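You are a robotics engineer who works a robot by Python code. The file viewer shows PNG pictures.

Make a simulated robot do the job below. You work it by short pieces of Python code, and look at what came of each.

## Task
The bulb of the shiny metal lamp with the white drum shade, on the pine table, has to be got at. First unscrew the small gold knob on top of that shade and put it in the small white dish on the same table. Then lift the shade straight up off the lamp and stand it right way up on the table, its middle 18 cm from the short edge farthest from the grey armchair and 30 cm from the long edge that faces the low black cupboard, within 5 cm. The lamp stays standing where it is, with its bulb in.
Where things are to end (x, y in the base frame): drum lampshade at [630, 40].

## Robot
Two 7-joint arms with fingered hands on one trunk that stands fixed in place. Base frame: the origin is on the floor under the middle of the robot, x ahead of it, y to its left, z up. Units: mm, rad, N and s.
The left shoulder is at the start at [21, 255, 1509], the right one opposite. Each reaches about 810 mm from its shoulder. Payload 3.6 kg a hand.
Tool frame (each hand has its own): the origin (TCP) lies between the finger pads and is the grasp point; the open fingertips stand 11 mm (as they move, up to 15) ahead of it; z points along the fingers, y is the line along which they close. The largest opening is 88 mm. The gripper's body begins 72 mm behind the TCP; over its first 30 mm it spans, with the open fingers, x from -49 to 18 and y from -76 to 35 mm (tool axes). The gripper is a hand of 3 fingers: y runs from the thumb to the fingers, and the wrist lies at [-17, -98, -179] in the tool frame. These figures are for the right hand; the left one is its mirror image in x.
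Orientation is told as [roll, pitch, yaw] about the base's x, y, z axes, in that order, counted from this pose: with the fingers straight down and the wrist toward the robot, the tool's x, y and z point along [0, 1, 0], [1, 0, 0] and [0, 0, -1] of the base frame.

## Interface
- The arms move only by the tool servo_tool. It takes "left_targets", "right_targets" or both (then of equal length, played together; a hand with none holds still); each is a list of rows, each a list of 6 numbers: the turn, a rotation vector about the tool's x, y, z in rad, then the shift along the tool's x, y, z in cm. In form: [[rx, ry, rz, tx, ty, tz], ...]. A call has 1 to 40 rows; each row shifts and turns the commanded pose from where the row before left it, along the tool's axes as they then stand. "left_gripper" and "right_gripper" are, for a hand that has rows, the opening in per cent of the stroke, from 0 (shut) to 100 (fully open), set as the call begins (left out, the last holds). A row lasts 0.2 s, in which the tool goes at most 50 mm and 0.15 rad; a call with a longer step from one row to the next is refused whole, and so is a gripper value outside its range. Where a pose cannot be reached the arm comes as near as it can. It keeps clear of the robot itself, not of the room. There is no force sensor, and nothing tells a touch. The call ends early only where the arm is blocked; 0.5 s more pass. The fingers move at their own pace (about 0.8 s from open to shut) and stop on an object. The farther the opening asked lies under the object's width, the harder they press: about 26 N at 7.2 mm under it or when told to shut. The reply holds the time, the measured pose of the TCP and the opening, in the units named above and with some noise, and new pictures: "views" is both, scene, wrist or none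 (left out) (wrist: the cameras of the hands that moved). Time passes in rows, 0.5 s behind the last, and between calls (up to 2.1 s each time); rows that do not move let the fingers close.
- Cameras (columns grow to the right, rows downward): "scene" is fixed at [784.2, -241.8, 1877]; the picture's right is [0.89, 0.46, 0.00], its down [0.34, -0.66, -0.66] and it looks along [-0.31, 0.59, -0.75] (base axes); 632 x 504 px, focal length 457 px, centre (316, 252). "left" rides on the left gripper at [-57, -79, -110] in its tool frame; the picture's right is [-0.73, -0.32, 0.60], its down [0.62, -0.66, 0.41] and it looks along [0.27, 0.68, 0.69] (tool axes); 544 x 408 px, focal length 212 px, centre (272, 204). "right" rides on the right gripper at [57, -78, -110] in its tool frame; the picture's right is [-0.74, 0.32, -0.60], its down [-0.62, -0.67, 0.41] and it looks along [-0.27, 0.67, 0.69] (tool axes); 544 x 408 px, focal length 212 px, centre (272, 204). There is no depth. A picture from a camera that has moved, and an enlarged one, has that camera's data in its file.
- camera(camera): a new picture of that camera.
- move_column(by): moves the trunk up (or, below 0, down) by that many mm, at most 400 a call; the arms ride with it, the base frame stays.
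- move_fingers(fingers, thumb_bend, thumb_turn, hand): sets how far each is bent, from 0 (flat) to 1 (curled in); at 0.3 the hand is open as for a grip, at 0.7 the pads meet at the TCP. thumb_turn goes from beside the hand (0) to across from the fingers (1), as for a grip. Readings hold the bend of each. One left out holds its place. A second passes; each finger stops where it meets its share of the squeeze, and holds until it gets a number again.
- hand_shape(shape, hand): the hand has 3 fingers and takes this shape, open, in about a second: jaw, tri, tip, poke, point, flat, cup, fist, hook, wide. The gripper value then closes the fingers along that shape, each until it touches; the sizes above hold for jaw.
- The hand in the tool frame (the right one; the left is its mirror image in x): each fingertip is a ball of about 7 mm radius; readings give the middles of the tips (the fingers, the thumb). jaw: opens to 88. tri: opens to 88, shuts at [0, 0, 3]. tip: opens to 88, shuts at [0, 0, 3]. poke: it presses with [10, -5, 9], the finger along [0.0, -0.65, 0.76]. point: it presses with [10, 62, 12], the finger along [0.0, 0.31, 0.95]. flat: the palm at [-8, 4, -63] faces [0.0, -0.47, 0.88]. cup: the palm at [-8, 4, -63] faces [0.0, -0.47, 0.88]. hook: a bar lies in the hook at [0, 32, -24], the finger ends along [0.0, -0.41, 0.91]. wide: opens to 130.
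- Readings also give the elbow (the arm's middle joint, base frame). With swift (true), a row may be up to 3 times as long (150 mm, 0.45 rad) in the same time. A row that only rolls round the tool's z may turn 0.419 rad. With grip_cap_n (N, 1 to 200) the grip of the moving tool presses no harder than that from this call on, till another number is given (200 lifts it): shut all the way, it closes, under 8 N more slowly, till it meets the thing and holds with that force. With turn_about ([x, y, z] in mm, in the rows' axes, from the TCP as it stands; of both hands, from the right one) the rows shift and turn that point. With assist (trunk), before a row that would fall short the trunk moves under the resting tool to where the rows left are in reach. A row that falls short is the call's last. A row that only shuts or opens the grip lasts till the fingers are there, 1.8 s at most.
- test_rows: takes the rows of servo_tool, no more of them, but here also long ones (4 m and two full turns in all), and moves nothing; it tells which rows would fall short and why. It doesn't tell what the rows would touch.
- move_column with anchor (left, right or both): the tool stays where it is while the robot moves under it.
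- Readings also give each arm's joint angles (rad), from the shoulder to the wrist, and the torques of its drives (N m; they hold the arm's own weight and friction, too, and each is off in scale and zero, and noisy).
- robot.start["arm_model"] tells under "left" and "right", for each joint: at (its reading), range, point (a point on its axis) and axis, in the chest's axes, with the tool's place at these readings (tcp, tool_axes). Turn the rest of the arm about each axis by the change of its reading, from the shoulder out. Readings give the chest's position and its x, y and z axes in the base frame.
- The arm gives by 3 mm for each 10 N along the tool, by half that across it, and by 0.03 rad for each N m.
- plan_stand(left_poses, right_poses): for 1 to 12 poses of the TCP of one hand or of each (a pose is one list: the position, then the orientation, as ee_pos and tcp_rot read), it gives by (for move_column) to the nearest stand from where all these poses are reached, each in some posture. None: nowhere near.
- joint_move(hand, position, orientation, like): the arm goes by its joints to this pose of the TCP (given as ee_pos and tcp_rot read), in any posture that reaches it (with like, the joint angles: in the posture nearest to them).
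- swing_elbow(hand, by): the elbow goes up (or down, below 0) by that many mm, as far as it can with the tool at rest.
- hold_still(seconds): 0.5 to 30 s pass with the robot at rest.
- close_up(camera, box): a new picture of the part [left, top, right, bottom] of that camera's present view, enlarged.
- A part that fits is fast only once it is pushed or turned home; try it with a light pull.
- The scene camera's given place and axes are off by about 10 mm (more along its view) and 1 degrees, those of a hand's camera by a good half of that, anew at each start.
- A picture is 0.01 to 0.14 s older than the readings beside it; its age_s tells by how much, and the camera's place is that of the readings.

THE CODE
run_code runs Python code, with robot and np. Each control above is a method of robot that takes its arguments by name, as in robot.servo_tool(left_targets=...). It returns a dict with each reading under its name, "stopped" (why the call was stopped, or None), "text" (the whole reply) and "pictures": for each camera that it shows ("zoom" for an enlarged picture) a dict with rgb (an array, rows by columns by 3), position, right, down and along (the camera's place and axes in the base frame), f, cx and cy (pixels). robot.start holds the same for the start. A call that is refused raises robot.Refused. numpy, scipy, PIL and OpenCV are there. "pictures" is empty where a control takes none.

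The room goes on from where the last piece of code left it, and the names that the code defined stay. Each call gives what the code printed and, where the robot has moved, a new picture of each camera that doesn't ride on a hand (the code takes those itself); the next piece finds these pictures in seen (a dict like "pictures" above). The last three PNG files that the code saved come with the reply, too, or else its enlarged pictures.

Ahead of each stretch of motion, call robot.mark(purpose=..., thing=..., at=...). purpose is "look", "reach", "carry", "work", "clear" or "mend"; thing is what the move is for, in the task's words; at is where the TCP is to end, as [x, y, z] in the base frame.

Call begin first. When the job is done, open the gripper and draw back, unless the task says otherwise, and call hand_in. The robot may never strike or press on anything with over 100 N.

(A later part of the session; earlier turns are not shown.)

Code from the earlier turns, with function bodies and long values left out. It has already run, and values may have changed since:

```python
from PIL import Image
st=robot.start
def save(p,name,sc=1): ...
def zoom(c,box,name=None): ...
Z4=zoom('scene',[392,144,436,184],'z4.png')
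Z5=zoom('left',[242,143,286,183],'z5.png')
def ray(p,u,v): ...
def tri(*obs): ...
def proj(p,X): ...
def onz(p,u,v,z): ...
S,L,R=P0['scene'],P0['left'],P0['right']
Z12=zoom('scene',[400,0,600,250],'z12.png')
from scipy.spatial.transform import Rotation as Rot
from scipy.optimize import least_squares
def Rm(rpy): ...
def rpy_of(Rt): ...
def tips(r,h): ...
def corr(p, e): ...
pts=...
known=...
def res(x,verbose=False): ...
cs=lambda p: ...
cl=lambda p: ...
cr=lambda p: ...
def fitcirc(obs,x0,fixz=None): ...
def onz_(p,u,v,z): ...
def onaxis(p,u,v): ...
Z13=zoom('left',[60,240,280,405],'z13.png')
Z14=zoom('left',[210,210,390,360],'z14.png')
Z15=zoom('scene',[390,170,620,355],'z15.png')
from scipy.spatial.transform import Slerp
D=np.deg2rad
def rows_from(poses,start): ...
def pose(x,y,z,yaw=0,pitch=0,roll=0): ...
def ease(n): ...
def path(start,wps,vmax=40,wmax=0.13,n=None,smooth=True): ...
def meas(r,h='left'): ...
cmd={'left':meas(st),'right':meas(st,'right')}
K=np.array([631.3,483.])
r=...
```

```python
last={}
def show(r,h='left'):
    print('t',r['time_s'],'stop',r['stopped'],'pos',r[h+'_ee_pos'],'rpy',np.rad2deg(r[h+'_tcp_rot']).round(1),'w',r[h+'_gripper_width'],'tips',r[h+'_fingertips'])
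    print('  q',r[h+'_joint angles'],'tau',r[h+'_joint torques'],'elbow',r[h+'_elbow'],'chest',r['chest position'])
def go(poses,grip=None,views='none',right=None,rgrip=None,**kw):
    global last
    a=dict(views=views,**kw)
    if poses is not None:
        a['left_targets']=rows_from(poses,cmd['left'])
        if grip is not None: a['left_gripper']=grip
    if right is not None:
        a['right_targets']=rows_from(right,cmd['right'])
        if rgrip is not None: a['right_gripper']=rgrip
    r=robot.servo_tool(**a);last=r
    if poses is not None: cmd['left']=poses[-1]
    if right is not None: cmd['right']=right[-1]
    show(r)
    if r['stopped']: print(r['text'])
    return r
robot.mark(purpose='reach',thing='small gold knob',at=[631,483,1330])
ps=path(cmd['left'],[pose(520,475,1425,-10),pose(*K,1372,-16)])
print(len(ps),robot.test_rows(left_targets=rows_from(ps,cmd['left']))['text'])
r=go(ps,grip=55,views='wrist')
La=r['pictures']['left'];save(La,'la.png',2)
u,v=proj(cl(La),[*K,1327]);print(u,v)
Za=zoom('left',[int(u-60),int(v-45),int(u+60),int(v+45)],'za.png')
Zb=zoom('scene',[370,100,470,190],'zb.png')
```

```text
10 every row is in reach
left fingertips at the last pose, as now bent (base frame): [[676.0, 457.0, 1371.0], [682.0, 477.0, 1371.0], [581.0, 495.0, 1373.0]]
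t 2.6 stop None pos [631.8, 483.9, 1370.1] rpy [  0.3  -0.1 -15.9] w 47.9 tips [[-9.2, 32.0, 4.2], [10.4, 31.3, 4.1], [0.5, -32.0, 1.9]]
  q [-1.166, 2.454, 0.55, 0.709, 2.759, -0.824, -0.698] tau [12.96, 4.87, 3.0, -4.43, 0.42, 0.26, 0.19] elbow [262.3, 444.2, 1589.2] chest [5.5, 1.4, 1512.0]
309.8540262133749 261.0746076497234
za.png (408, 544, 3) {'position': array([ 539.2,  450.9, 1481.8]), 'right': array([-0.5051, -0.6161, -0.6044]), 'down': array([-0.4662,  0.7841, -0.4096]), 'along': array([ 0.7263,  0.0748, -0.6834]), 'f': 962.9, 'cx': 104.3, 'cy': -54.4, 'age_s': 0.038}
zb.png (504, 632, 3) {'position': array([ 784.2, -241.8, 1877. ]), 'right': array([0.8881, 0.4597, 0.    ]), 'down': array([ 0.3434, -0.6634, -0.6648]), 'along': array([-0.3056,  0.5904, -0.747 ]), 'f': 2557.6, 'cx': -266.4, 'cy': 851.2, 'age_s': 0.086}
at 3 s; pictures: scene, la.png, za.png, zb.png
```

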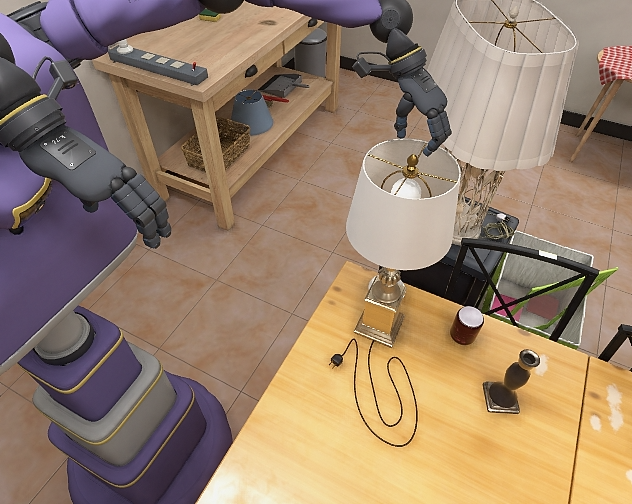

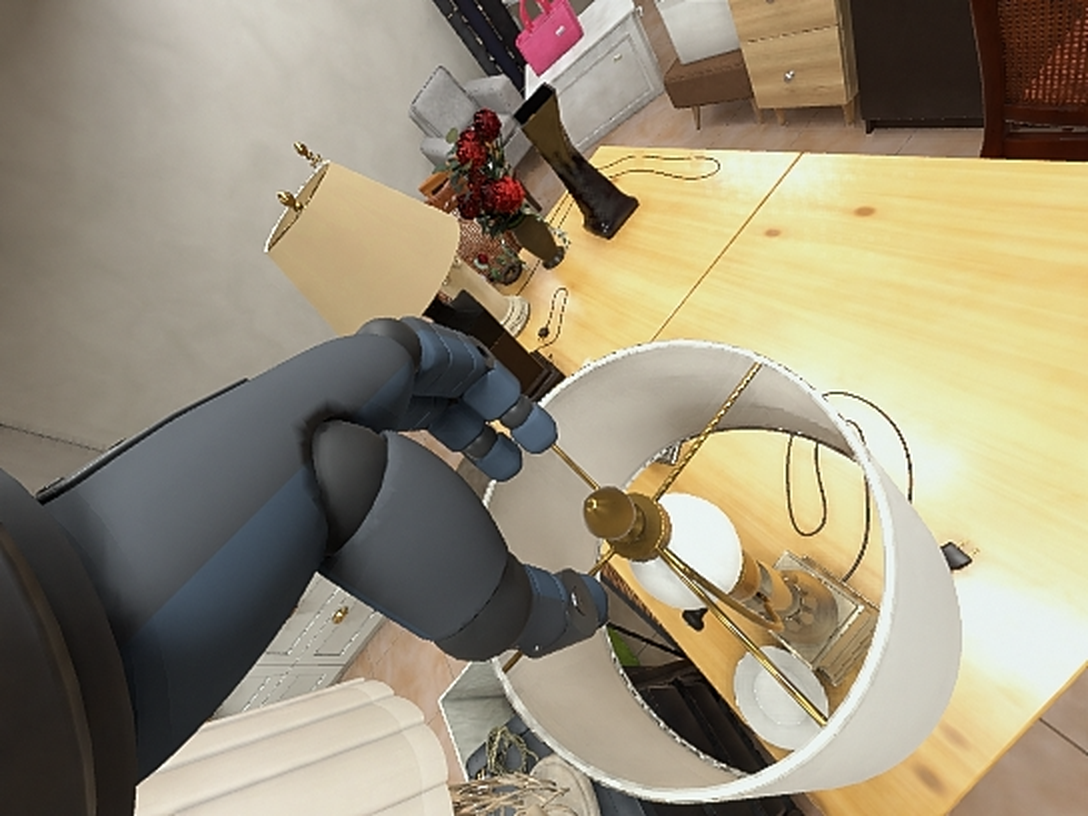

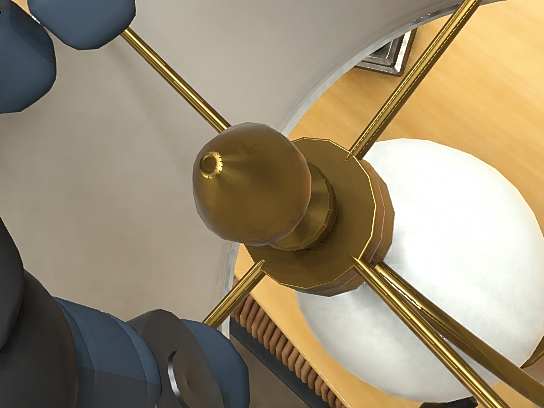

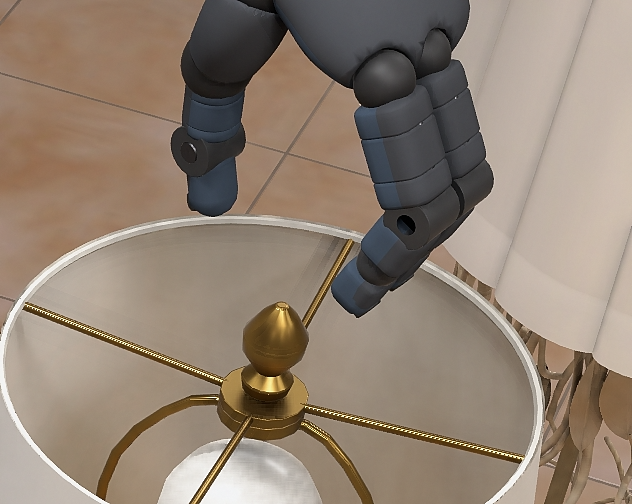

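```python
ra=last
print('tip tri raw',tri((cs(Z4),314,132),(cl(Za),210,164)), tri((cl(Z5),163,121),(cl(Za),210,164)))
print('pred',proj(cl(Za),[631.1,482.6,1342.1]))
for t in tips(ra,'left'): print(t.round(1),proj(cs(Zb),t).round(1),(proj(cl(La),t)*2).round(1))
Zc=zoom('left',[220,180,330,330],'zc.png')
Zd=zoom('left',[350,190,490,390],'zd.png')
from PIL import ImageDraw
def overlay(p,Xs,name,rad=None,sc=1):
    im=Image.fromarray(p['rgb']);im=im.resize((im.width*sc,im.height*sc),Image.LANCZOS);d=ImageDraw.Draw(im)
    for i,X in enumerate(Xs):
        u,v=proj(p,X)*sc;rr=2 if rad is None else rad*sc*p['f']/((np.array(X)-p['position'])@p['along'])
        d.ellipse([u-rr,v-rr,u+rr,v+rr],outline=(255,0,0))
    im.save(name)
overlay(cl(Zc),tips(ra,'left'),'zc.png',7,2)
overlay(cs(Zb),tips(ra,'left'),'zb.png',7,2)
```

```text
tip tri raw (array([ 633.1,  481.4, 1345.2]), [2.3, 2.3]) (array([ 641.9,  485. , 1335.5]), [0.0, 0.0])
pred [235.60478336 183.27103056]
[ 660.1  466.3 1365.9] [363.7 297.4] [552.5 419.1]
[ 664.8  485.4 1366.1] [396.4 269.4] [517.  450.1]
[ 601.2  493.1 1368.1] [219.5 197.4] [596.3 584.6]
zc.png (408, 544, 3) {'position': array([ 539.2,  450.9, 1481.8]), 'right': array([-0.5051, -0.6161, -0.6044]), 'down': array([-0.4662,  0.7841, -0.4096]), 'along': array([ 0.7263,  0.0748, -0.6834]), 'f': 577.8, 'cx': 263.8, 'cy': 65.3, 'age_s': 0.038}
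zd.png (408, 544, 3) {'position': array([ 539.2,  450.9, 1481.8]), 'right': array([-0.5051, -0.6161, -0.6044]), 'down': array([-0.4662,  0.7841, -0.4096]), 'along': array([ 0.7263,  0.0748, -0.6834]), 'f': 433.3, 'cx': -10.9, 'cy': 28.6, 'age_s': 0.038}
at 3 s; pictures: zd.png, zc.png, zb.png
```

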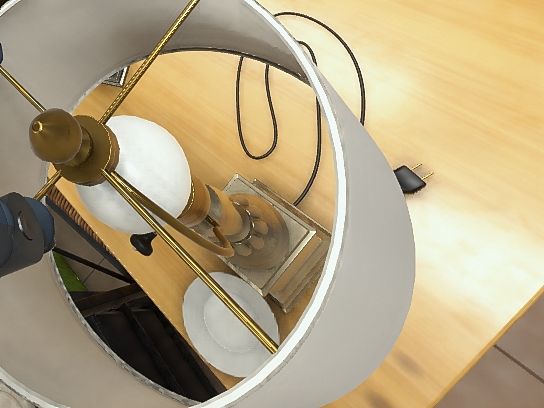

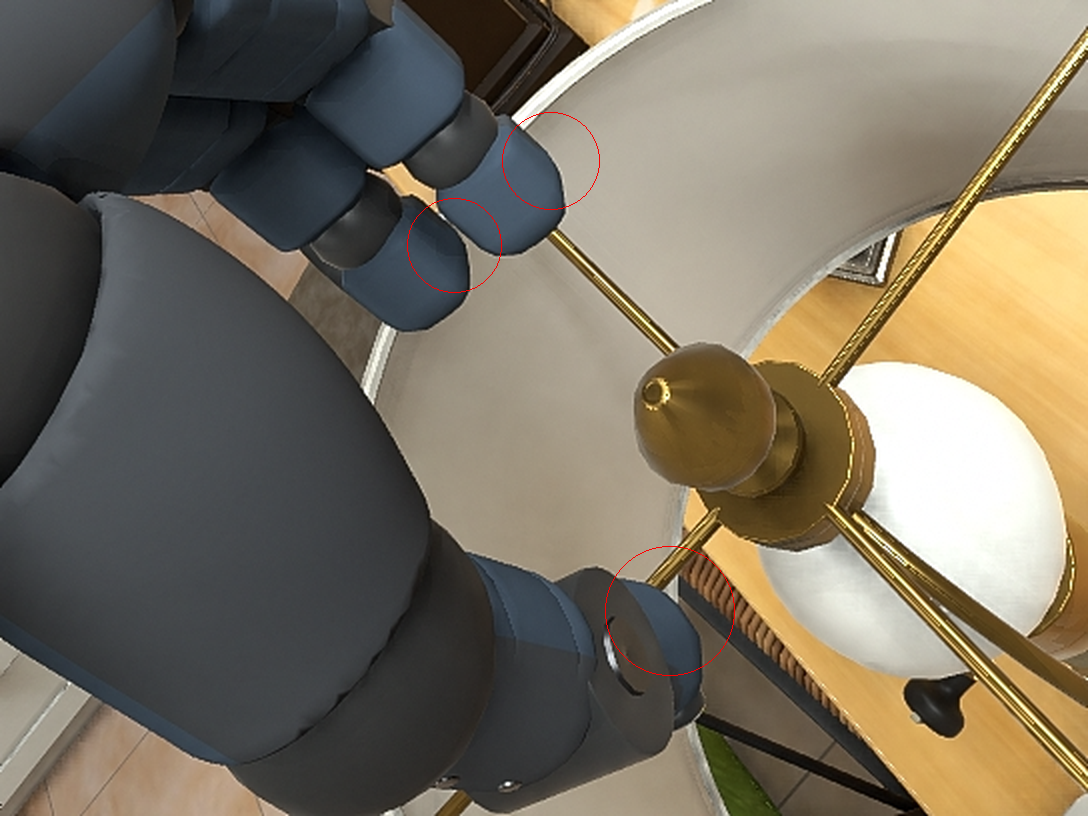

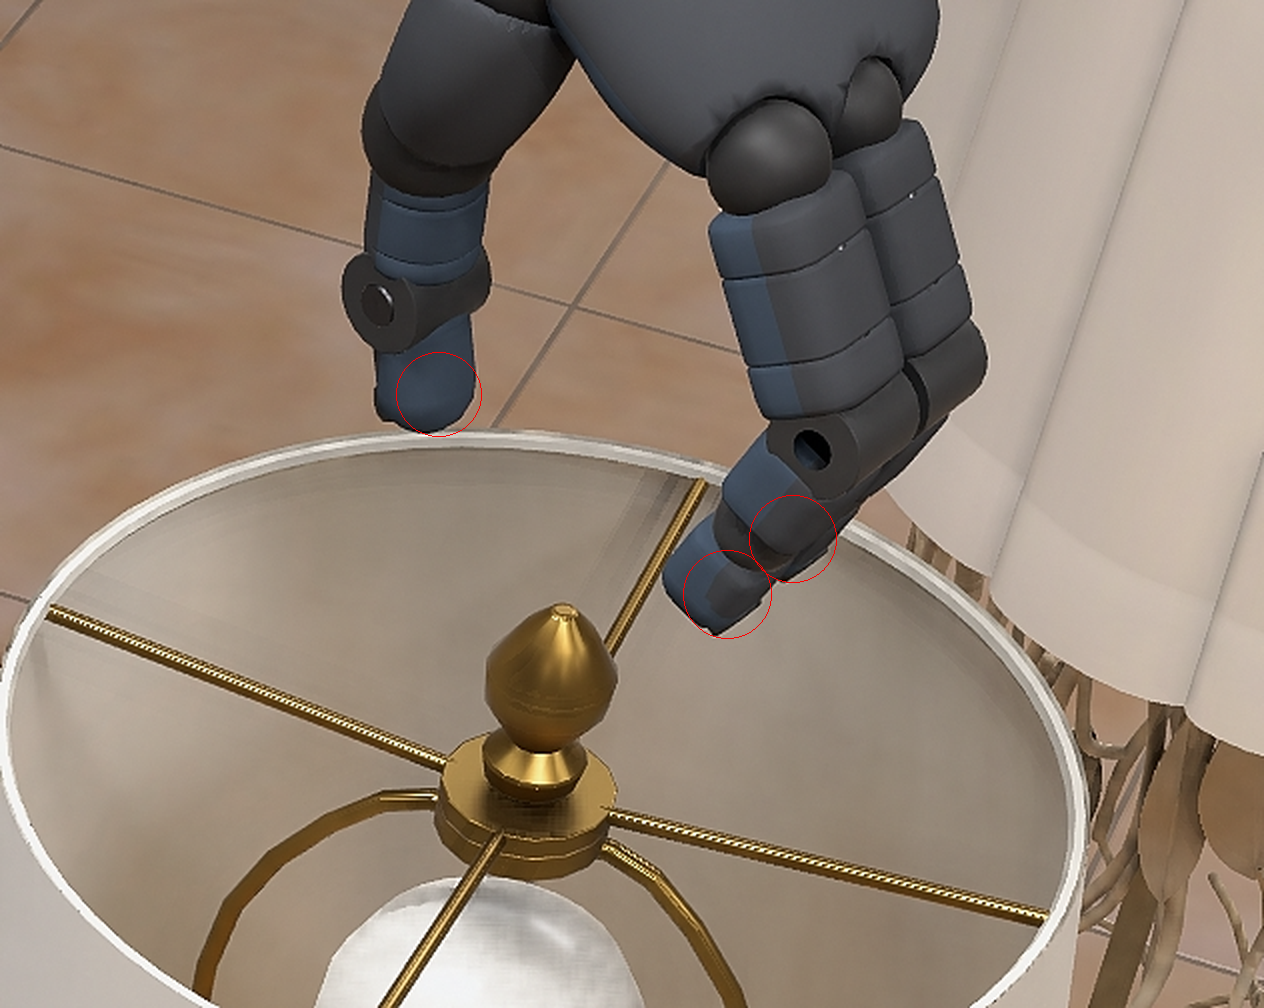

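```python
pts2={k:list(v) for k,v in pts.items()}
pts2['tip'].append(('la',Za,210,164))
pts2['p1'].append(('la',Zd,433,172)); pts2['p2'].append(('la',Zd,423,164))
pts2['knotL1'].append(('la',La,772/2,233/2)); pts2['knotL2'].append(('la',La,864/2,211/2))
pts2['exit'].append(('la',Zd,295,206))
pts2['C'].append(('la',Zd,287,313))
del pts2['spk1']
pts2['spk2'].append(('la',La,759/2,363/2))
# spoke roots on the hub
pts2['h_my']=[('s',Z4,247,380),('l',Z5,325,177),('la',Za,350,155)]
pts2['h_mx']=[('s',Z4,187,303),('l',Z5,298,257),('la',Za,356,259)]
pts2['h_py']=[('l',Z5,227,268),('la',Za,263,262)]
tl=tips(ra,'left')
known2=known+[('s',Zb,tl[2],212,194),('s',Zb,tl[0],356,293),('la',Zc,tl[0],255,98),('la',Zc,tl[1],208,137),('la',Zc,tl[2],322,326)]
def bundle(pts2,known2,extra,verbose=True):
    names=list(pts2)
    X0=np.array([tri(*[(o[1],o[2],o[3]) for o in pts2[n]])[0] for n in names])
    ne=18+6*len(extra)
    def getE(x):
        E={'s':x[0:6],'l':x[6:12],'r':x[12:18]}
        for i,k in enumerate(extra): E[k]=x[6:12]+x[18+6*i:24+6*i]
        return E
    def res(x,verbose=False):
        E=getE(x);X=x[ne:].reshape(-1,3);out=[]
        out+=list(E['s'][:3]/0.012)+list(E['s'][3:]/np.array([7,7,14]))
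        for c in 'lr': out+=list(E[c][:3]/0.007)+list(E[c][3:]/4)
        for i in range(len(extra)): out+=list(x[18+6*i:21+6*i]/0.003)+list(x[21+6*i:24+6*i]/0.7)
        for n,Xi in zip(names,X):
            for c,p,u,v in pts2[n]:
                d=(proj(corr(p,E[c]),Xi)-[u,v]);s=2 if p['f']>400 else 0.8
                if verbose and np.abs(d).max()>s: print(n,c,d.round(1))
                out+=list(d/s)
        for c,p,Xk,u,v in known2:
            d=proj(corr(p,E[c]),Xk)-[u,v]
            if verbose: print('tipk',c,d.round(1))
            out+=list(d/(1.3*p['f']/np.linalg.norm(Xk-p['position'])))
        zs=[X[names.index(n)][2] for n in ['corner','k1','k2','knotL1','knotL2']]
        out+=list((np.array(zs)-np.mean(zs))/1.5)
        return np.array(out)
    sol=least_squares(res,np.r_[np.zeros(ne),X0.ravel()],loss='soft_l1',x_scale='jac')
    res(sol.x,verbose)
    np.set_printoptions(suppress=True)
    print(sol.x[:ne].reshape(-1,6).round(4))
    XX=dict(zip(names,sol.x[ne:].reshape(-1,3)))
    for n in names: print(n,XX[n].round(1))
    return getE(sol.x),XX
E,XX=bundle(pts2,known2,['la'])
```

```text
spk2 l [-2.1 -0.2]
tipk s [-3.7  2.7]
tipk s [-5.7 -2.2]
tipk s [-0.6 -2.4]
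tipk s [-0.5  0. ]
tipk s [ 1.1 -0. ]
tipk s [ 5.3 -6. ]
tipk s [3.4 0.4]
tipk s [3.6 0.7]
tipk la [ 6.7 -0.1]
tipk la [6.7 1.7]
tipk la [-7.7 -3.9]
[[-0.006   0.0072 -0.0038 10.1828  1.2673 21.5077]
 [ 0.0065  0.0008 -0.0027 -0.9252 -5.8803 -2.8028]
 [ 0.003   0.0028  0.0072  0.8843 -1.1758 -0.4935]
 [-0.0015  0.0013 -0.0001  0.6495  0.2954  0.0429]]
tip [ 634.1  476.1 1346.1]
corner [455.2 645.5 764.9]
k1 [476.8 533.2 765.3]
k2 [484.4 481.3 765.4]
A [583.5 419.7 766.7]
B [693.4 422.9 769.1]
C [579.9 529.4 767.6]
p1 [566.7 295.8 771.7]
p2 [579.  292.4 772. ]
exit [641.5 418.7 768.9]
bend [591.4 400.1 765.6]
pl [584.5 336.4 773. ]
tA [595.8 433.4 914.2]
spk2 [ 634.2  387.6 1315.7]
spk3 [ 723.3  475.9 1315.6]
candle [984.1 417.1 971.1]
knotL1 [1099.5  -58.9  765.3]
knotL2 [ 969.6 -133.1  765.4]
h_my [ 634.6  462.3 1309.8]
h_mx [ 620.3  475.8 1309.7]
h_py [ 634.8  490.2 1309.1]
at 3 s; pictures: none, as the robot has not moved
```

```python
ca=lambda p:corr(p,E['la'])
Ze=zoom('scene',[200,200,360,330],'ze.png')
Zf=zoom('right',[20,240,260,408],'zf.png')
im=Image.fromarray(L['rgb']).crop((280,210,544,408)).resize((264*4,198*4),Image.LANCZOS);im.save('lcrop.png')
```

```text
ze.png (504, 632, 3) {'position': array([ 784.2, -241.8, 1877. ]), 'right': array([0.8881, 0.4597, 0.    ]), 'down': array([ 0.3434, -0.6634, -0.6648]), 'along': array([-0.3056,  0.5904, -0.747 ]), 'f': 1770.6, 'cx': 455.6, 'cy': 201.6, 'age_s': 0.086}
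zf.png (408, 544, 3) {'position': array([ 337.1,   69.8, 1593. ]), 'right': array([ 0.3185, -0.7337,  0.6002]), 'down': array([-0.6665, -0.6236, -0.4087]), 'along': array([ 0.6741, -0.27  , -0.6876]), 'f': 481.5, 'cx': 571.2, 'cy': -54.4, 'age_s': 0.046}
at 3 s; pictures: ze.png, zf.png, lcrop.png
```

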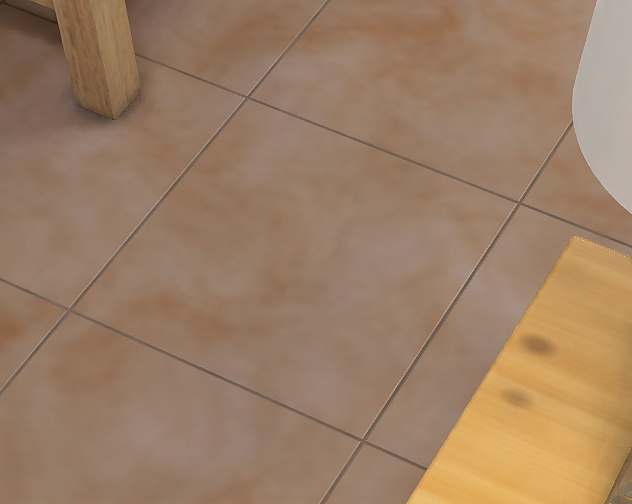

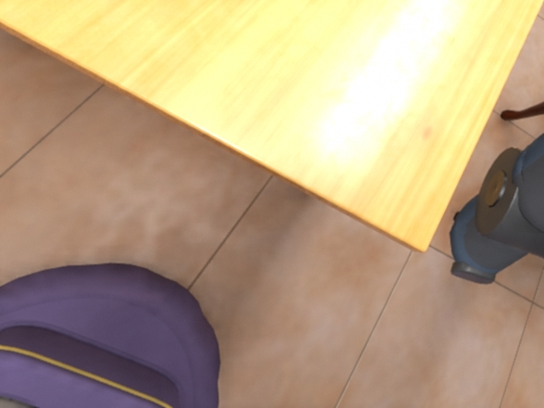

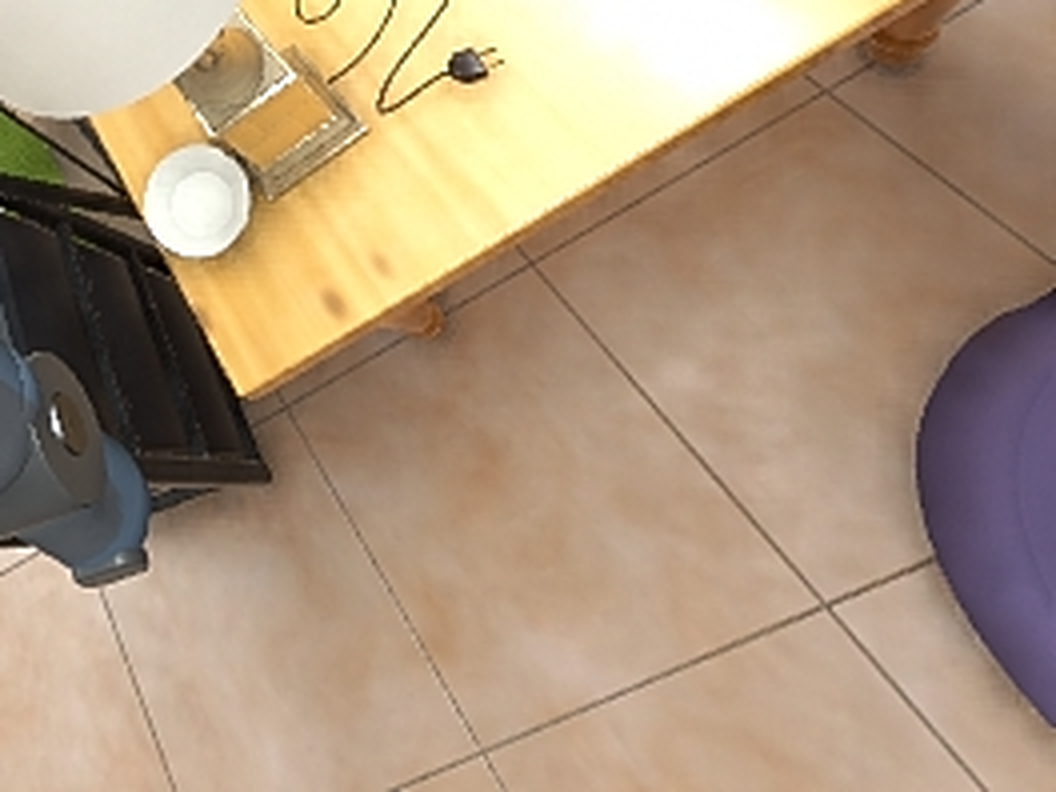

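```python
for u,v in [(247,96),(519,202),(362,439),(69,310)]: print('s',onz(cs(Ze),u,v,0))
lc=lambda u,v:(280+u/4,210+v/4)
for u,v in [(483,751),(828,605),(532,263),(288,406),(829,91)]: print('l',onz(cl(L),*lc(u,v),0))
for u,v in [(412,251),(272,176),(103,84)]: print('r',onz(cr(Zf),u,v,0))
print('table corner r',onz(cr(Zf),425,249,760))
for u,v in [(1,22),(272,168),(425,247)]: print('edge r',onz(cr(Zf),u,v,760))
```

```text
s [-316.3 1277.1    0. ]
s [ 130. 1276.    0.]
s [128.5 829.7  -0. ]
s [-315.   827.9    0. ]
l [136.6 821.    0. ]
l [135.3 375.2   0. ]
l [581.1 376.1   0. ]
l [581.3 818.9   0. ]
l [578.9 -71.    0. ]
r [ 548. -513.    0.]
r [546.4 -67.4   0. ]
r [547.4 379.2   0. ]
table corner r [ 457.8 -252.7  760. ]
edge r [453.3 358.5 760. ]
edge r [455.    4.6 760. ]
edge r [ 460.1 -251.3  760. ]
at 3 s; pictures: none, as the robot has not moved
```

```python
floor=[('s',Ze,247,96,-1,2),('s',Ze,519,202,0,2),('s',Ze,362,439,0,1),('s',Ze,69,310,-1,1),
 ('l',L,*lc(483,751),0,1),('l',L,*lc(828,605),0,0),('l',L,*lc(532,263),1,0),('l',L,*lc(288,406),1,1),('l',L,*lc(829,91),1,-1)]
def bundle(pts2,known2,extra,verbose=True):
    names=list(pts2)
    X0=np.array([tri(*[(o[1],o[2],o[3]) for o in pts2[n]])[0] for n in names])
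    ne=18+6*len(extra)
    def getE(x):
        E={'s':x[0:6],'l':x[6:12],'r':x[12:18]}
        for i,k in enumerate(extra): E[k]=x[6:12]+x[18+6*i:24+6*i]
        return E
    def res(x,verbose=False):
        E=getE(x);X=x[ne:-4].reshape(-1,3);g=x[-4:];out=[]
        out+=list(E['s'][:3]/0.012)+list(E['s'][3:]/np.array([7,7,14]))
        for c in 'lr': out+=list(E[c][:3]/0.007)+list(E[c][3:]/4)
        for i in range(len(extra)): out+=list(x[18+6*i:21+6*i]/0.003)+list(x[21+6*i:24+6*i]/0.7)
        for n,Xi in zip(names,X):
            for c,p,u,v in pts2[n]:
                d=(proj(corr(p,E[c]),Xi)-[u,v]);s=1.5 if p['f']>400 else 0.6
                if verbose and np.abs(d).max()>s: print(n,c,d.round(1))
                out+=list(d/s)
        for c,p,u,v,i,j in floor:
            Xi=np.array([g[0]+g[2]*(i-j*g[3]),g[1]+g[2]*(j+i*g[3]),0])
            d=(proj(corr(p,E[c]),Xi)-[u,v]);s=1.2 if p['f']>400 else 0.4
            if verbose: print('floor',c,d.round(1))
            out+=list(d/s)
        for c,p,Xk,u,v in known2:
            d=proj(corr(p,E[c]),Xk)-[u,v]
            if verbose: print('tipk',c,d.round(1))
            out+=list(d/(1.5*p['f']/np.linalg.norm(Xk-p['position'])))
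        zs=[X[names.index(n)][2] for n in ['corner','k1','k2','knotL1','knotL2']]
        out+=list((np.array(zs)-np.mean(zs))/1.5)
        return np.array(out)
    sol=least_squares(res,np.r_[np.zeros(ne),X0.ravel(),133,378,446,0],loss='soft_l1',x_scale='jac')
    res(sol.x,verbose)
    print(sol.x[:ne].reshape(-1,6).round(4),sol.x[-4:])
    XX=dict(zip(names,sol.x[ne:-4].reshape(-1,3)))
    for n in names: print(n,XX[n].round(1))
    return getE(sol.x),XX
E,XX=bundle(pts2,known2,['la'])
```

```text
B r [ 1.5 -0.4]
tA r [0.3 1.5]
spk2 s [-1.7  0.7]
spk2 l [-2.2 -0.6]
h_py l [ 1.6 -1. ]
floor s [-0.1  0.2]
floor s [-0.2  0.5]
floor s [0.3 0.9]
floor s [-0.2 -1.7]
floor l [0.  0.1]
floor l [-0.1  0.1]
floor l [ 0.3 -0. ]
floor l [-0.2  0.1]
floor l [-0.1 -0.1]
tipk s [-3.7  1.8]
tipk s [-5.8 -3.1]
tipk s [-0.5 -3.8]
tipk s [0.3 0.9]
tipk s [2.  0.8]
tipk s [ 6.6 -5.6]
tipk s [ 2.7 -0.1]
tipk s [2.5 0.5]
tipk la [ 7.8 -0.4]
tipk la [8.1 1.3]
tipk la [-6.6 -5.2]
[[-0.0083  0.0076 -0.0045 10.1393 -0.2472 20.3811]
 [ 0.0037  0.     -0.0008 -0.8877 -6.5147 -3.5862]
 [ 0.0027  0.0021  0.0072  1.032  -0.4987 -0.6646]
 [-0.0012 -0.0001 -0.0003  0.6822  0.5498  0.2082]] [131.77246944 379.42591079 445.5211124   -0.00190709]
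tip [ 634.3  476.5 1345.8]
corner [454.9 649.2 758.2]
k1 [476.6 536.  759. ]
k2 [484.2 483.8 759.1]
A [583.9 421.6 761. ]
B [694.4 424.8 763.7]
C [580.1 532.1 762.5]
p1 [567.  297.  766.4]
p2 [579.3 293.6 766.7]
exit [642.2 420.7 763.4]
bend [591.9 401.9 760. ]
pl [584.9 337.8 767.6]
tA [596.2 435.1 910.3]
spk2 [ 634.3  387.8 1315.4]
spk3 [ 723.7  476.6 1315.2]
candle [986.2 418.6 967.9]
knotL1 [1103.6  -59.5  758.9]
knotL2 [ 972.7 -134.3  759. ]
h_my [ 634.9  462.8 1309.3]
h_mx [ 620.5  476.3 1309.2]
h_py [ 635.   490.9 1308.6]
at 3 s; pictures: none, as the robot has not moved
```

```python
robot.mark(purpose='reach',thing='small gold knob',at=[634,476,1334])
ps=path(cmd['left'],[pose(633.6,476,1355,-16),pose(633.6,476,1336,-16)],vmax=15)
r=go(ps,views='wrist');rb=r
Zg=zoom('left',[220,180,330,330],'zg.png')
Zh=zoom('scene',[385,130,445,185],'zh.png')
overlay(corr(Zg,E['l']),tips(rb,'left'),'zg.png',7,2)
overlay(cs(Zh),tips(rb,'left'),'zh.png',7,2)
```

```text
t 4.2 stop None pos [628.6, 475.2, 1362.7] rpy [  0.2  -0.2 -15.8] w 47.9 tips [[-9.2, 32.0, 4.2], [10.4, 31.3, 4.1], [0.5, -32.0, 1.9]]
  q [-1.129, 2.461, 0.473, 0.792, 2.81, -0.757, -0.693] tau [12.27, 5.18, 2.77, -4.8, 0.39, 0.21, 0.25] elbow [259.2, 439.2, 1597.5] chest [4.1, 1.6, 1512.0]
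zg.png (408, 544, 3) {'position': array([ 537.1,  440.7, 1470.6]), 'right': array([-0.5042, -0.6173, -0.604 ]), 'down': array([-0.4689,  0.783 , -0.4088]), 'along': array([ 0.7252,  0.0772, -0.6842]), 'f': 577.8, 'cx': 263.8, 'cy': 65.3, 'age_s': 0.028}
zh.png (504, 632, 3) {'position': array([ 784.2, -241.8, 1877. ]), 'right': array([0.8881, 0.4597, 0.    ]), 'down': array([ 0.3434, -0.6634, -0.6648]), 'along': array([-0.3056,  0.5904, -0.747 ]), 'f': 4185.2, 'cx': -591.2, 'cy': 1118.0, 'age_s': 0.043}
at 4 s; pictures: scene, zg.png, zh.png
```

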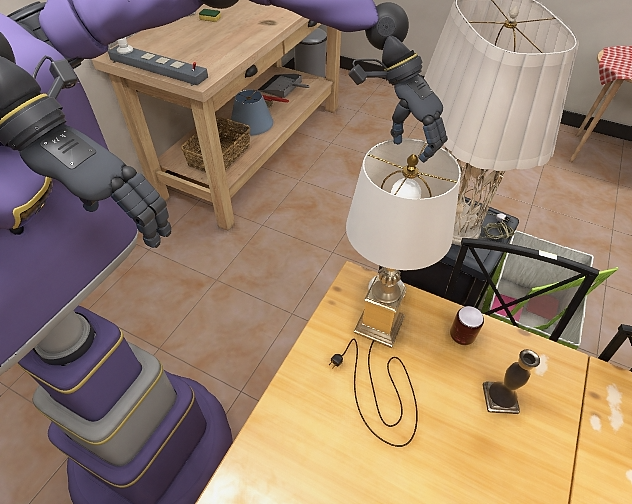

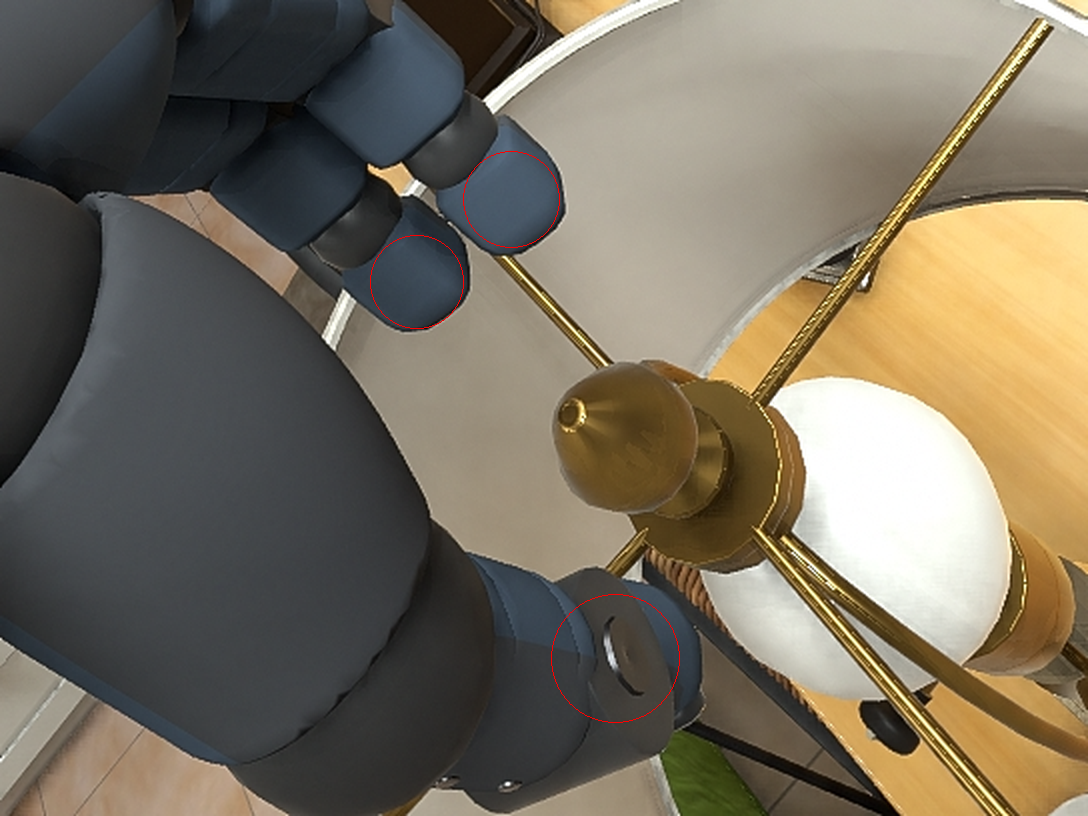

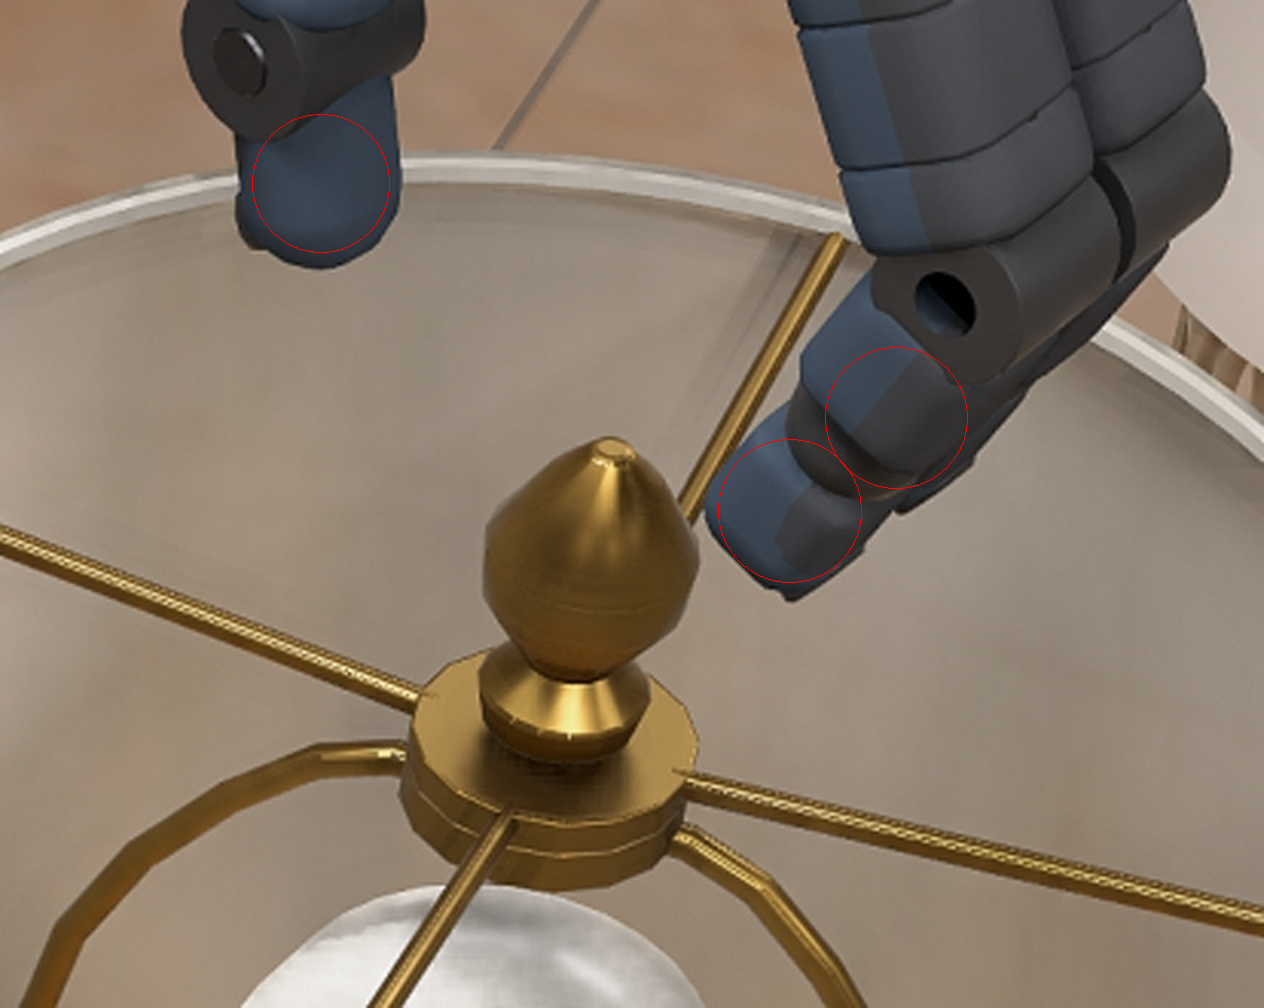

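```python
print(rb['text'])
AM=st['arm_model']
def fk(q,h='left'):
    m=AM[h];Rr=np.eye(3);t=np.zeros(3);P=[]
    for i in range(7):
        a=np.array(m['axis'][i]);a/=np.linalg.norm(a);p=np.array(m['point'][i])
        P.append(Rr@p+t)
        Ri=Rot.from_rotvec(a*(q[i]-m['at'][i])).as_matrix()
        t=t+Rr@(p-Ri@p);Rr=Rr@Ri
    return Rr@np.array(m['tcp'])+t,Rr@np.array(m['tool_axes']).T,np.array(P)
def fkb(q,r,h='left',dz=0):
    C=np.array(r['chest axes']).T;o=np.array(r['chest position'])+[0,0,dz];p,Rt,P=fk(q,h)
    return C@p+o,C@Rt,P@C.T+o
print(fkb(rb['left_joint angles'],rb))
rng=np.array(AM['left']['range'])
def iks(ps,r,h='left',dz=0,n=60,seed=0):
    g=np.random.default_rng(seed);out=[];rg=np.array(AM[h]['range'])
    def f(q):
        p,Rt,P=fkb(q,r,h,dz);return np.r_[(p-ps[0])/100,Rot.from_matrix(Rt.T@ps[1]).as_rotvec()]
    for i in range(n):
        s=least_squares(f,g.uniform(rg[:,0],rg[:,1]),bounds=(rg[:,0],rg[:,1]),max_nfev=60)
        if s.cost<1e-6: out.append(s.x)
    return out
sols=iks(pose(634,476,1338,-16),rb,n=40)
for q in sorted(sols,key=lambda q:(np.sign(q[5]),q[0])): print(q.round(2),fkb(q,rb)[2][3].round(0),np.minimum(q-rng[:,0],rng[:,1]-q).min().round(2))
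```

```text
time_s: 4.2
left_ee_pos: [628.6, 475.2, 1362.7]
left_tcp_rot: [0.003, -0.004, -0.275]
left_gripper_width: 47.9
left_shape: jaw
left_bend: [0.48, 0.49, 1.0]
left_fingertips: [[-9.2, 32.0, 4.2], [10.4, 31.3, 4.1], [0.5, -32.0, 1.9]]
left_joint angles: [-1.129, 2.461, 0.473, 0.792, 2.81, -0.757, -0.693]
left_joint torques: [12.27, 5.18, 2.77, -4.8, 0.39, 0.21, 0.25]
left_elbow: [259.2, 439.2, 1597.5]
left hand out of reach, approached as far as the arm can: row 3 (row 3: joint 1, 5 at its end (1 is at the shoulder); short by 11.0 mm and 0.0 rad)
right_ee_pos: [414.2, 12.8, 1482.5]
right_tcp_rot: [-0.001, 0.002, 0.0]
right_gripper_width: 87.8
right_shape: jaw
right_bend: [0.3, 0.3, 0.97]
right_fingertips: [[9.8, 51.0, 3.1], [-9.9, 50.8, 2.9], [0.5, -50.1, 0.5]]
right_joint angles: [1.782, 0.185, -1.29, 1.836, -1.951, 1.855, -1.607]
right_joint torques: [12.15, 1.15, 8.22, -0.63, -0.67, -0.16, 0.07]
right_elbow: [325.1, -284.6, 1582.5]
left joints allow a turn about the tool's z of: [0.0, -0.349]
trunk travel left (down, up): [-655.0, 103.0]
chest position: [4.1, 1.6, 1512.0]
chest axes: [[1.0, 0.0, -0.0052], [0.0, 1.0, -0.0011], [0.0052, 0.0011, 1.0]]
(array([ 624.48371752,  473.58125058, 1364.81538439]), array([[ 0.27160305,  0.96238976,  0.00697505],
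       [ 0.96238778, -0.27172365,  0.00547297],
       [ 0.00715829,  0.00522683, -0.99999269]]), array([[  21.00572   ,  186.10121   , 1512.80917   ],
       [  21.01017267,  254.20132065, 1512.83206151],
       [  86.83247268,  313.11673623, 1543.79593442],
       [ 259.12147804,  440.19013145, 1595.87126523],
       [ 347.96976328,  478.05693164, 1593.2271167 ],
       [ 533.62503426,  515.2935973 , 1543.31505193],
       [ 565.77157544,  506.50336931, 1499.63450151]]))
[ 1.23  0.56 -0.2   0.66  0.75 -1.36 -0.6 ] [ 283.  414. 1451.] 0.62
[ 1.24  0.56 -0.21  0.66  0.76 -1.36 -0.6 ] [ 283.  415. 1451.] 0.62
[ 1.24  0.59 -0.3   0.66  0.85 -1.34 -0.57] [ 280.  420. 1454.] 0.62
[ 1.27  0.64 -0.5   0.66  1.02 -1.28 -0.53] [ 275.  430. 1461.] 0.62
[ 1.37  0.73 -0.93  0.66  1.36 -1.17 -0.48] [ 267.  445. 1480.] 0.62
[ 1.4   0.75 -1.02  0.66  1.43 -1.14 -0.48] [ 266.  448. 1485.] 0.62
[ 1.42  0.75 -1.08  0.66  1.48 -1.12 -0.48] [ 265.  449. 1488.] 0.62
[ 1.69  0.17  1.88  0.66 -1.3  -1.19 -1.22] [ 323.  334. 1538.] 0.57
[ 1.88  0.31  2.56  0.66 -2.03 -0.94 -1.2 ] [ 307.  364. 1577.] 0.0
[ 1.24  0.59 -0.3   0.66 -2.29  1.34  2.57] [ 280.  420. 1454.] 0.43
[ 1.3   0.68 -0.64  0.66 -2.01  1.25  2.63] [ 272.  436. 1467.] 0.37
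[ 1.37  0.73 -0.91  0.66 -1.79  1.17  2.66] [ 267.  445. 1480.] 0.34
[1.46 0.17 1.23 0.66 2.49 1.39 2.06] [ 323.  335. 1489.] 0.37
[1.57 0.15 1.55 0.66 2.18 1.3  1.98] [ 325.  331. 1513.] 0.55
[ 1.61  0.78 -1.65  0.66 -1.22  0.97  2.64] [ 263.  454. 1519.] 0.36
[1.78 0.21 2.18 0.66 1.54 1.08 1.9 ] [ 318.  344. 1558.] 0.39
[1.83 0.25 2.34 0.66 1.36 1.02 1.91] [ 314.  352. 1567.] 0.22
[1.87 0.31 2.55 0.66 1.13 0.95 1.94] [ 308.  364. 1576.] 0.02
[1.87 0.31 2.55 0.66 1.13 0.94 1.94] [ 308.  364. 1576.] 0.01
[1.88 0.31 2.57 0.66 1.11 0.94 1.95] [ 307.  365. 1577.] 0.0
at 4 s; pictures: none, as the robot has not moved
```

```python
from scipy.optimize import minimize
off=np.array(rb['left_ee_pos'])-fkb(rb['left_joint angles'],rb)[0];print(off)
def best(ps,q0,dz,r=None):
    r=r or rb
    def con(x):
        p,Rt,P=fkb(x[:7],r,'left',dz);return np.r_[(p+off-ps[0])/100,Rot.from_matrix(Rt.T@ps[1]).as_rotvec()]
    s=minimize(lambda x:-x[7],np.r_[q0,0],constraints=[dict(type='eq',fun=con),dict(type='ineq',fun=lambda x:np.r_[x[:7]-rng[:,0]-x[7],rng[:,1]-x[:7]-x[7]])],method='SLSQP')
    return s.x[:7],s.x[7],np.abs(con(s.x)).max()
for dz in [0,-50,-100,-150,-200]:
    q=np.array(rb['left_joint angles']);print('dz',dz)
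    for yaw in [-16,0,15,30,45,60,75,85]:
        q,m,e=best(pose(634,476,1334,yaw),q,dz);print('  ',yaw,q.round(2),round(m,2),round(e,4))
```

```text
[ 4.11628248  1.61874942 -2.11538439]
dz 0
   -16 [-1.22  2.49  0.45  0.72  2.93 -0.75 -0.77] -0.06 0.0
   0 [-1.1   2.51  0.32  0.92  2.71 -0.54 -0.29] 0.05 0.0
   15 [-1.08  2.49  0.42  1.02  2.15 -0.54  0.39] 0.07 0.0
   30 [-1.09  2.51  0.49  1.05  1.81 -0.67  0.9 ] 0.06 0.0
   45 [-1.13  2.55  0.55  1.02  1.68 -0.85  1.22] 0.02 0.0
   60 [-1.19  2.61  0.6   0.91  1.65 -1.04  1.43] -0.04 0.0
   75 [-1.28  2.7   0.64  0.72  1.7  -1.22  1.56] -0.13 0.0
   85 [-1.38  2.79  0.64  0.48  1.78 -1.34  1.57] -0.22 0.0
dz -50
   -16 [-1.14  2.5   0.47  0.69  2.85 -0.85 -0.71] 0.01 0.0
   0 [-1.05  2.46  0.49  0.9   2.46 -0.68 -0.17] 0.1 0.0
   15 [-1.03  2.44  0.56  1.    2.03 -0.7   0.4 ] 0.12 0.0
   30 [-1.05  2.46  0.63  1.03  1.76 -0.82  0.83] 0.1 0.0
   45 [-1.09  2.5   0.69  1.    1.62 -0.99  1.14] 0.06 0.0
   60 [-1.16  2.57  0.76  0.89  1.57 -1.17  1.35] -0.0 0.0
   75 [-1.25  2.66  0.83  0.69  1.56 -1.35  1.49] -0.1 0.0
   85 [-1.36  2.77  0.93  0.42  1.52 -1.47  1.5 ] -0.2 0.0
dz -100
   -16 [-1.1   2.52  0.54  0.59  2.77 -0.98 -0.66] 0.05 0.0
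   0 [-1.03  2.44  0.66  0.83  2.3  -0.84 -0.12] 0.13 0.0
   15 [-1.01  2.42  0.72  0.94  1.95 -0.86  0.36] 0.14 0.0
   30 [-1.03  2.44  0.78  0.97  1.71 -0.97  0.76] 0.12 0.0
   45 [-1.07  2.49  0.85  0.94  1.57 -1.13  1.05] 0.08 0.0
   60 [-1.14  2.56  0.93  0.82  1.48 -1.31  1.26] 0.01 0.0
   75 [-1.25  2.67  1.08  0.59  1.38 -1.49  1.38] -0.1 0.0
   85 [-1.4   2.83  1.61  0.21  0.88 -1.59  1.31] -20322292303331.92 0.0155
dz -150
   -16 [-1.17  2.58  0.79  0.3   2.58 -1.21 -0.66] -0.02 0.0
   0 [-1.04  2.45  0.86  0.7   2.17 -1.02 -0.13] 0.11 0.0
   15 [-1.02  2.43  0.91  0.83  1.87 -1.03  0.31] 0.13 0.0
   30 [-1.04  2.45  0.97  0.87  1.65 -1.13  0.67] 0.12 0.0
   45 [-1.09  2.5   1.05  0.83  1.48 -1.27  0.94] 0.07 0.0
   60 [-1.17  2.58  1.18  0.69  1.33 -1.45  1.13] -0.02 0.0
   75 [-1.31  2.77  1.57  0.31  0.94 -1.6   1.16] -0.21 0.0
   85 [-1.33  2.83  1.78  0.19  0.74 -1.59  1.12] -197644.25 0.1514
dz -200
   -16 [-1.1   2.7   0.02  0.2   3.34 -1.28 -0.71] -231320507931526.03 0.1184
   0 [-1.12  2.54  1.26  0.43  1.9  -1.25 -0.2 ] 0.03 0.0
   15 [-1.07  2.49  1.2   0.64  1.72 -1.21  0.22] 0.08 0.0
   30 [-1.09  2.5   1.25  0.69  1.5  -1.29  0.55] 0.07 0.0
   45 [-1.15  2.56  1.39  0.63  1.27 -1.43  0.79] 0.0 0.0
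   60 [-1.21  2.7   1.57  0.41  1.02 -1.55  0.92] -0.14 0.0
   75 [-1.24  2.82  1.87  0.19  0.7  -1.56  0.9 ] -7271525491412.14 0.1622
   85 [-1.3   2.87  2.67  0.19 -0.09 -1.59  0.83] -264416323678.05 0.3355
at 4 s; pictures: none, as the robot has not moved
```

```python
r=robot.test_rows(left_targets=[[0]*6]);print(r['text']);print(tips(rb,'left').round(1))
cmd['left']=(np.array([628.6,475.2,1364.0]),Rm([0,0,D(-16)]))
def test(ps,start=None):
    r=robot.test_rows(left_targets=rows_from(ps,start or cmd['left']));return r['text'].split('\n')[0]
tail=[pose(634,476,1336,-16),pose(634,476,1336,30),pose(634,476,1336,80)]
for M in [(420,480,1400,-16),(380,480,1400,-16),(350,480,1400,-16),(380,480,1380,0),(350,460,1380,10),(400,520,1380,0),(400,540,1380,-16),(420,520,1375,-16),(350,500,1360,0)]:
    for F in [(520,460,1380,10),(500,430,1375,20)]:
        ps=[pose(600,476,1385,-16),pose(*M),pose(*F),pose(634,476,1372,-16)]+tail
        print(M,F,test(ps)[:230])
```

```text
every row is in reach
left fingertips at the last pose, as now bent (base frame): [[657.0, 457.0, 1358.0], [662.0, 476.0, 1358.0], [598.0, 484.0, 1360.0]]
[[ 656.9  457.7 1358.6]
 [ 661.6  476.7 1358.8]
 [ 597.9  484.4 1360.7]]
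(420, 480, 1400, -16) (520, 460, 1380, 10) left hand would fall short: row 5, 7 (row 5: joint 1, 5 at its end (1 is at the shoulder); short by 24.0 mm and 0.0 rad; another posture of the arm reaches the last pose; with assist the robot looks for a place from which the rows
(420, 480, 1400, -16) (500, 430, 1375, 20) left hand would fall short: row 5, 7 (row 5: joint 1, 5 at its end (1 is at the shoulder); short by 21.0 mm and 0.0 rad; another posture of the arm reaches the last pose; with assist the robot looks for a place from which the rows
(380, 480, 1400, -16) (520, 460, 1380, 10) left hand would fall short: row 5, 7 (row 5: joint 1, 5 at its end (1 is at the shoulder); short by 23.0 mm and 0.0 rad; another posture of the arm reaches the last pose; with assist the robot looks for a place from which the rows
(380, 480, 1400, -16) (500, 430, 1375, 20) left hand would fall short: row 5, 7 (row 5: joint 1, 5 at its end (1 is at the shoulder); short by 20.0 mm and 0.0 rad; another posture of the arm reaches the last pose; with assist the robot looks for a place from which the rows
(350, 480, 1400, -16) (520, 460, 1380, 10) left hand would fall short: row 5, 7 (row 5: joint 1, 5 at its end (1 is at the shoulder); short by 21.0 mm and 0.0 rad; another posture of the arm reaches the last pose; with assist the robot looks for a place from which the rows
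(350, 480, 1400, -16) (500, 430, 1375, 20) left hand would fall short: row 5, 7 (row 5: joint 1, 5 at its end (1 is at the shoulder); short by 20.0 mm and 0.0 rad; another posture of the arm reaches the last pose; with assist the robot looks for a place from which the rows
(380, 480, 1380, 0) (520, 460, 1380, 10) left hand would fall short: row 5, 7 (row 5: joint 1, 5 at its end (1 is at the shoulder); short by 24.0 mm and 0.0 rad; another posture of the arm reaches the last pose; with assist the robot looks for a place from which the rows
(380, 480, 1380, 0) (500, 430, 1375, 20) left hand would fall short: row 5, 7 (row 5: joint 1, 5 at its end (1 is at the shoulder); short by 23.0 mm and 0.0 rad; another posture of the arm reaches the last pose; with assist the robot looks for a place from which the rows
(350, 460, 1380, 10) (520, 460, 1380, 10) left hand would fall short: row 5, 7 (row 5: joint 1, 5 at its end (1 is at the shoulder); short by 21.0 mm and 0.0 rad; another posture of the arm reaches the last pose; with assist the robot looks for a place from which the rows
(350, 460, 1380, 10) (500, 430, 1375, 20) left hand would fall short: row 5, 7 (row 5: joint 1, 5 at its end (1 is at the shoulder); short by 20.0 mm and 0.0 rad; another posture of the arm reaches the last pose; with assist the robot looks for a place from which the rows
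(400, 520, 1380, 0) (520, 460, 1380, 10) left hand would fall short: row 5, 7 (row 5: joint 1, 5 at its end (1 is at the shoulder); short by 24.0 mm and 0.0 rad; another posture of the arm reaches the last pose; with assist the robot looks for a place from which the rows
(400, 520, 1380, 0) (500, 430, 1375, 20) left hand would fall short: row 5, 7 (row 5: joint 1, 5 at its end (1 is at the shoulder); short by 23.0 mm and 0.0 rad; another posture of the arm reaches the last pose; with assist the robot looks for a place from which the rows
(400, 540, 1380, -16) (520, 460, 1380, 10) left hand would fall short: row 5, 7 (row 5: joint 1, 5 at its end (1 is at the shoulder); short by 23.0 mm and 0.0 rad; another posture of the arm reaches the last pose; with assist the robot looks for a place from which the rows
(400, 540, 1380, -16) (500, 430, 1375, 20) left hand would fall short: row 5, 7 (row 5: joint 1, 5 at its end (1 is at the shoulder); short by 20.0 mm and 0.0 rad; another posture of the arm reaches the last pose; with assist the robot looks for a place from which the rows
(420, 520, 1375, -16) (520, 460, 1380, 10) left hand would fall short: row 5, 7 (row 5: joint 1, 5 at its end (1 is at the shoulder); short by 24.0 mm and 0.0 rad; another posture of the arm reaches the last pose; with assist the robot looks for a place from which the rows
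(420, 520, 1375, -16) (500, 430, 1375, 20) left hand would fall short: row 5, 7 (row 5: joint 1, 5 at its end (1 is at the shoulder); short by 21.0 mm and 0.0 rad; another posture of the arm reaches the last pose; with assist the robot looks for a place from which the rows
(350, 500, 1360, 0) (520, 460, 1380, 10) left hand would fall short: row 5, 7 (row 5: joint 1, 5 at its end (1 is at the shoulder); short by 21.0 mm and 0.0 rad; another posture of the arm reaches the last pose; with assist the robot looks for a place from which the rows
(350, 500, 1360, 0) (500, 430, 1375, 20) left hand would fall short: row 3 (row 3: joint 2 at its end (1 is at the shoulder); short by 109.0 mm and 0.227 rad; another posture of the arm reaches the last pose; with assist the robot looks for a place from which the rows ar
at 4 s; pictures: scene
```

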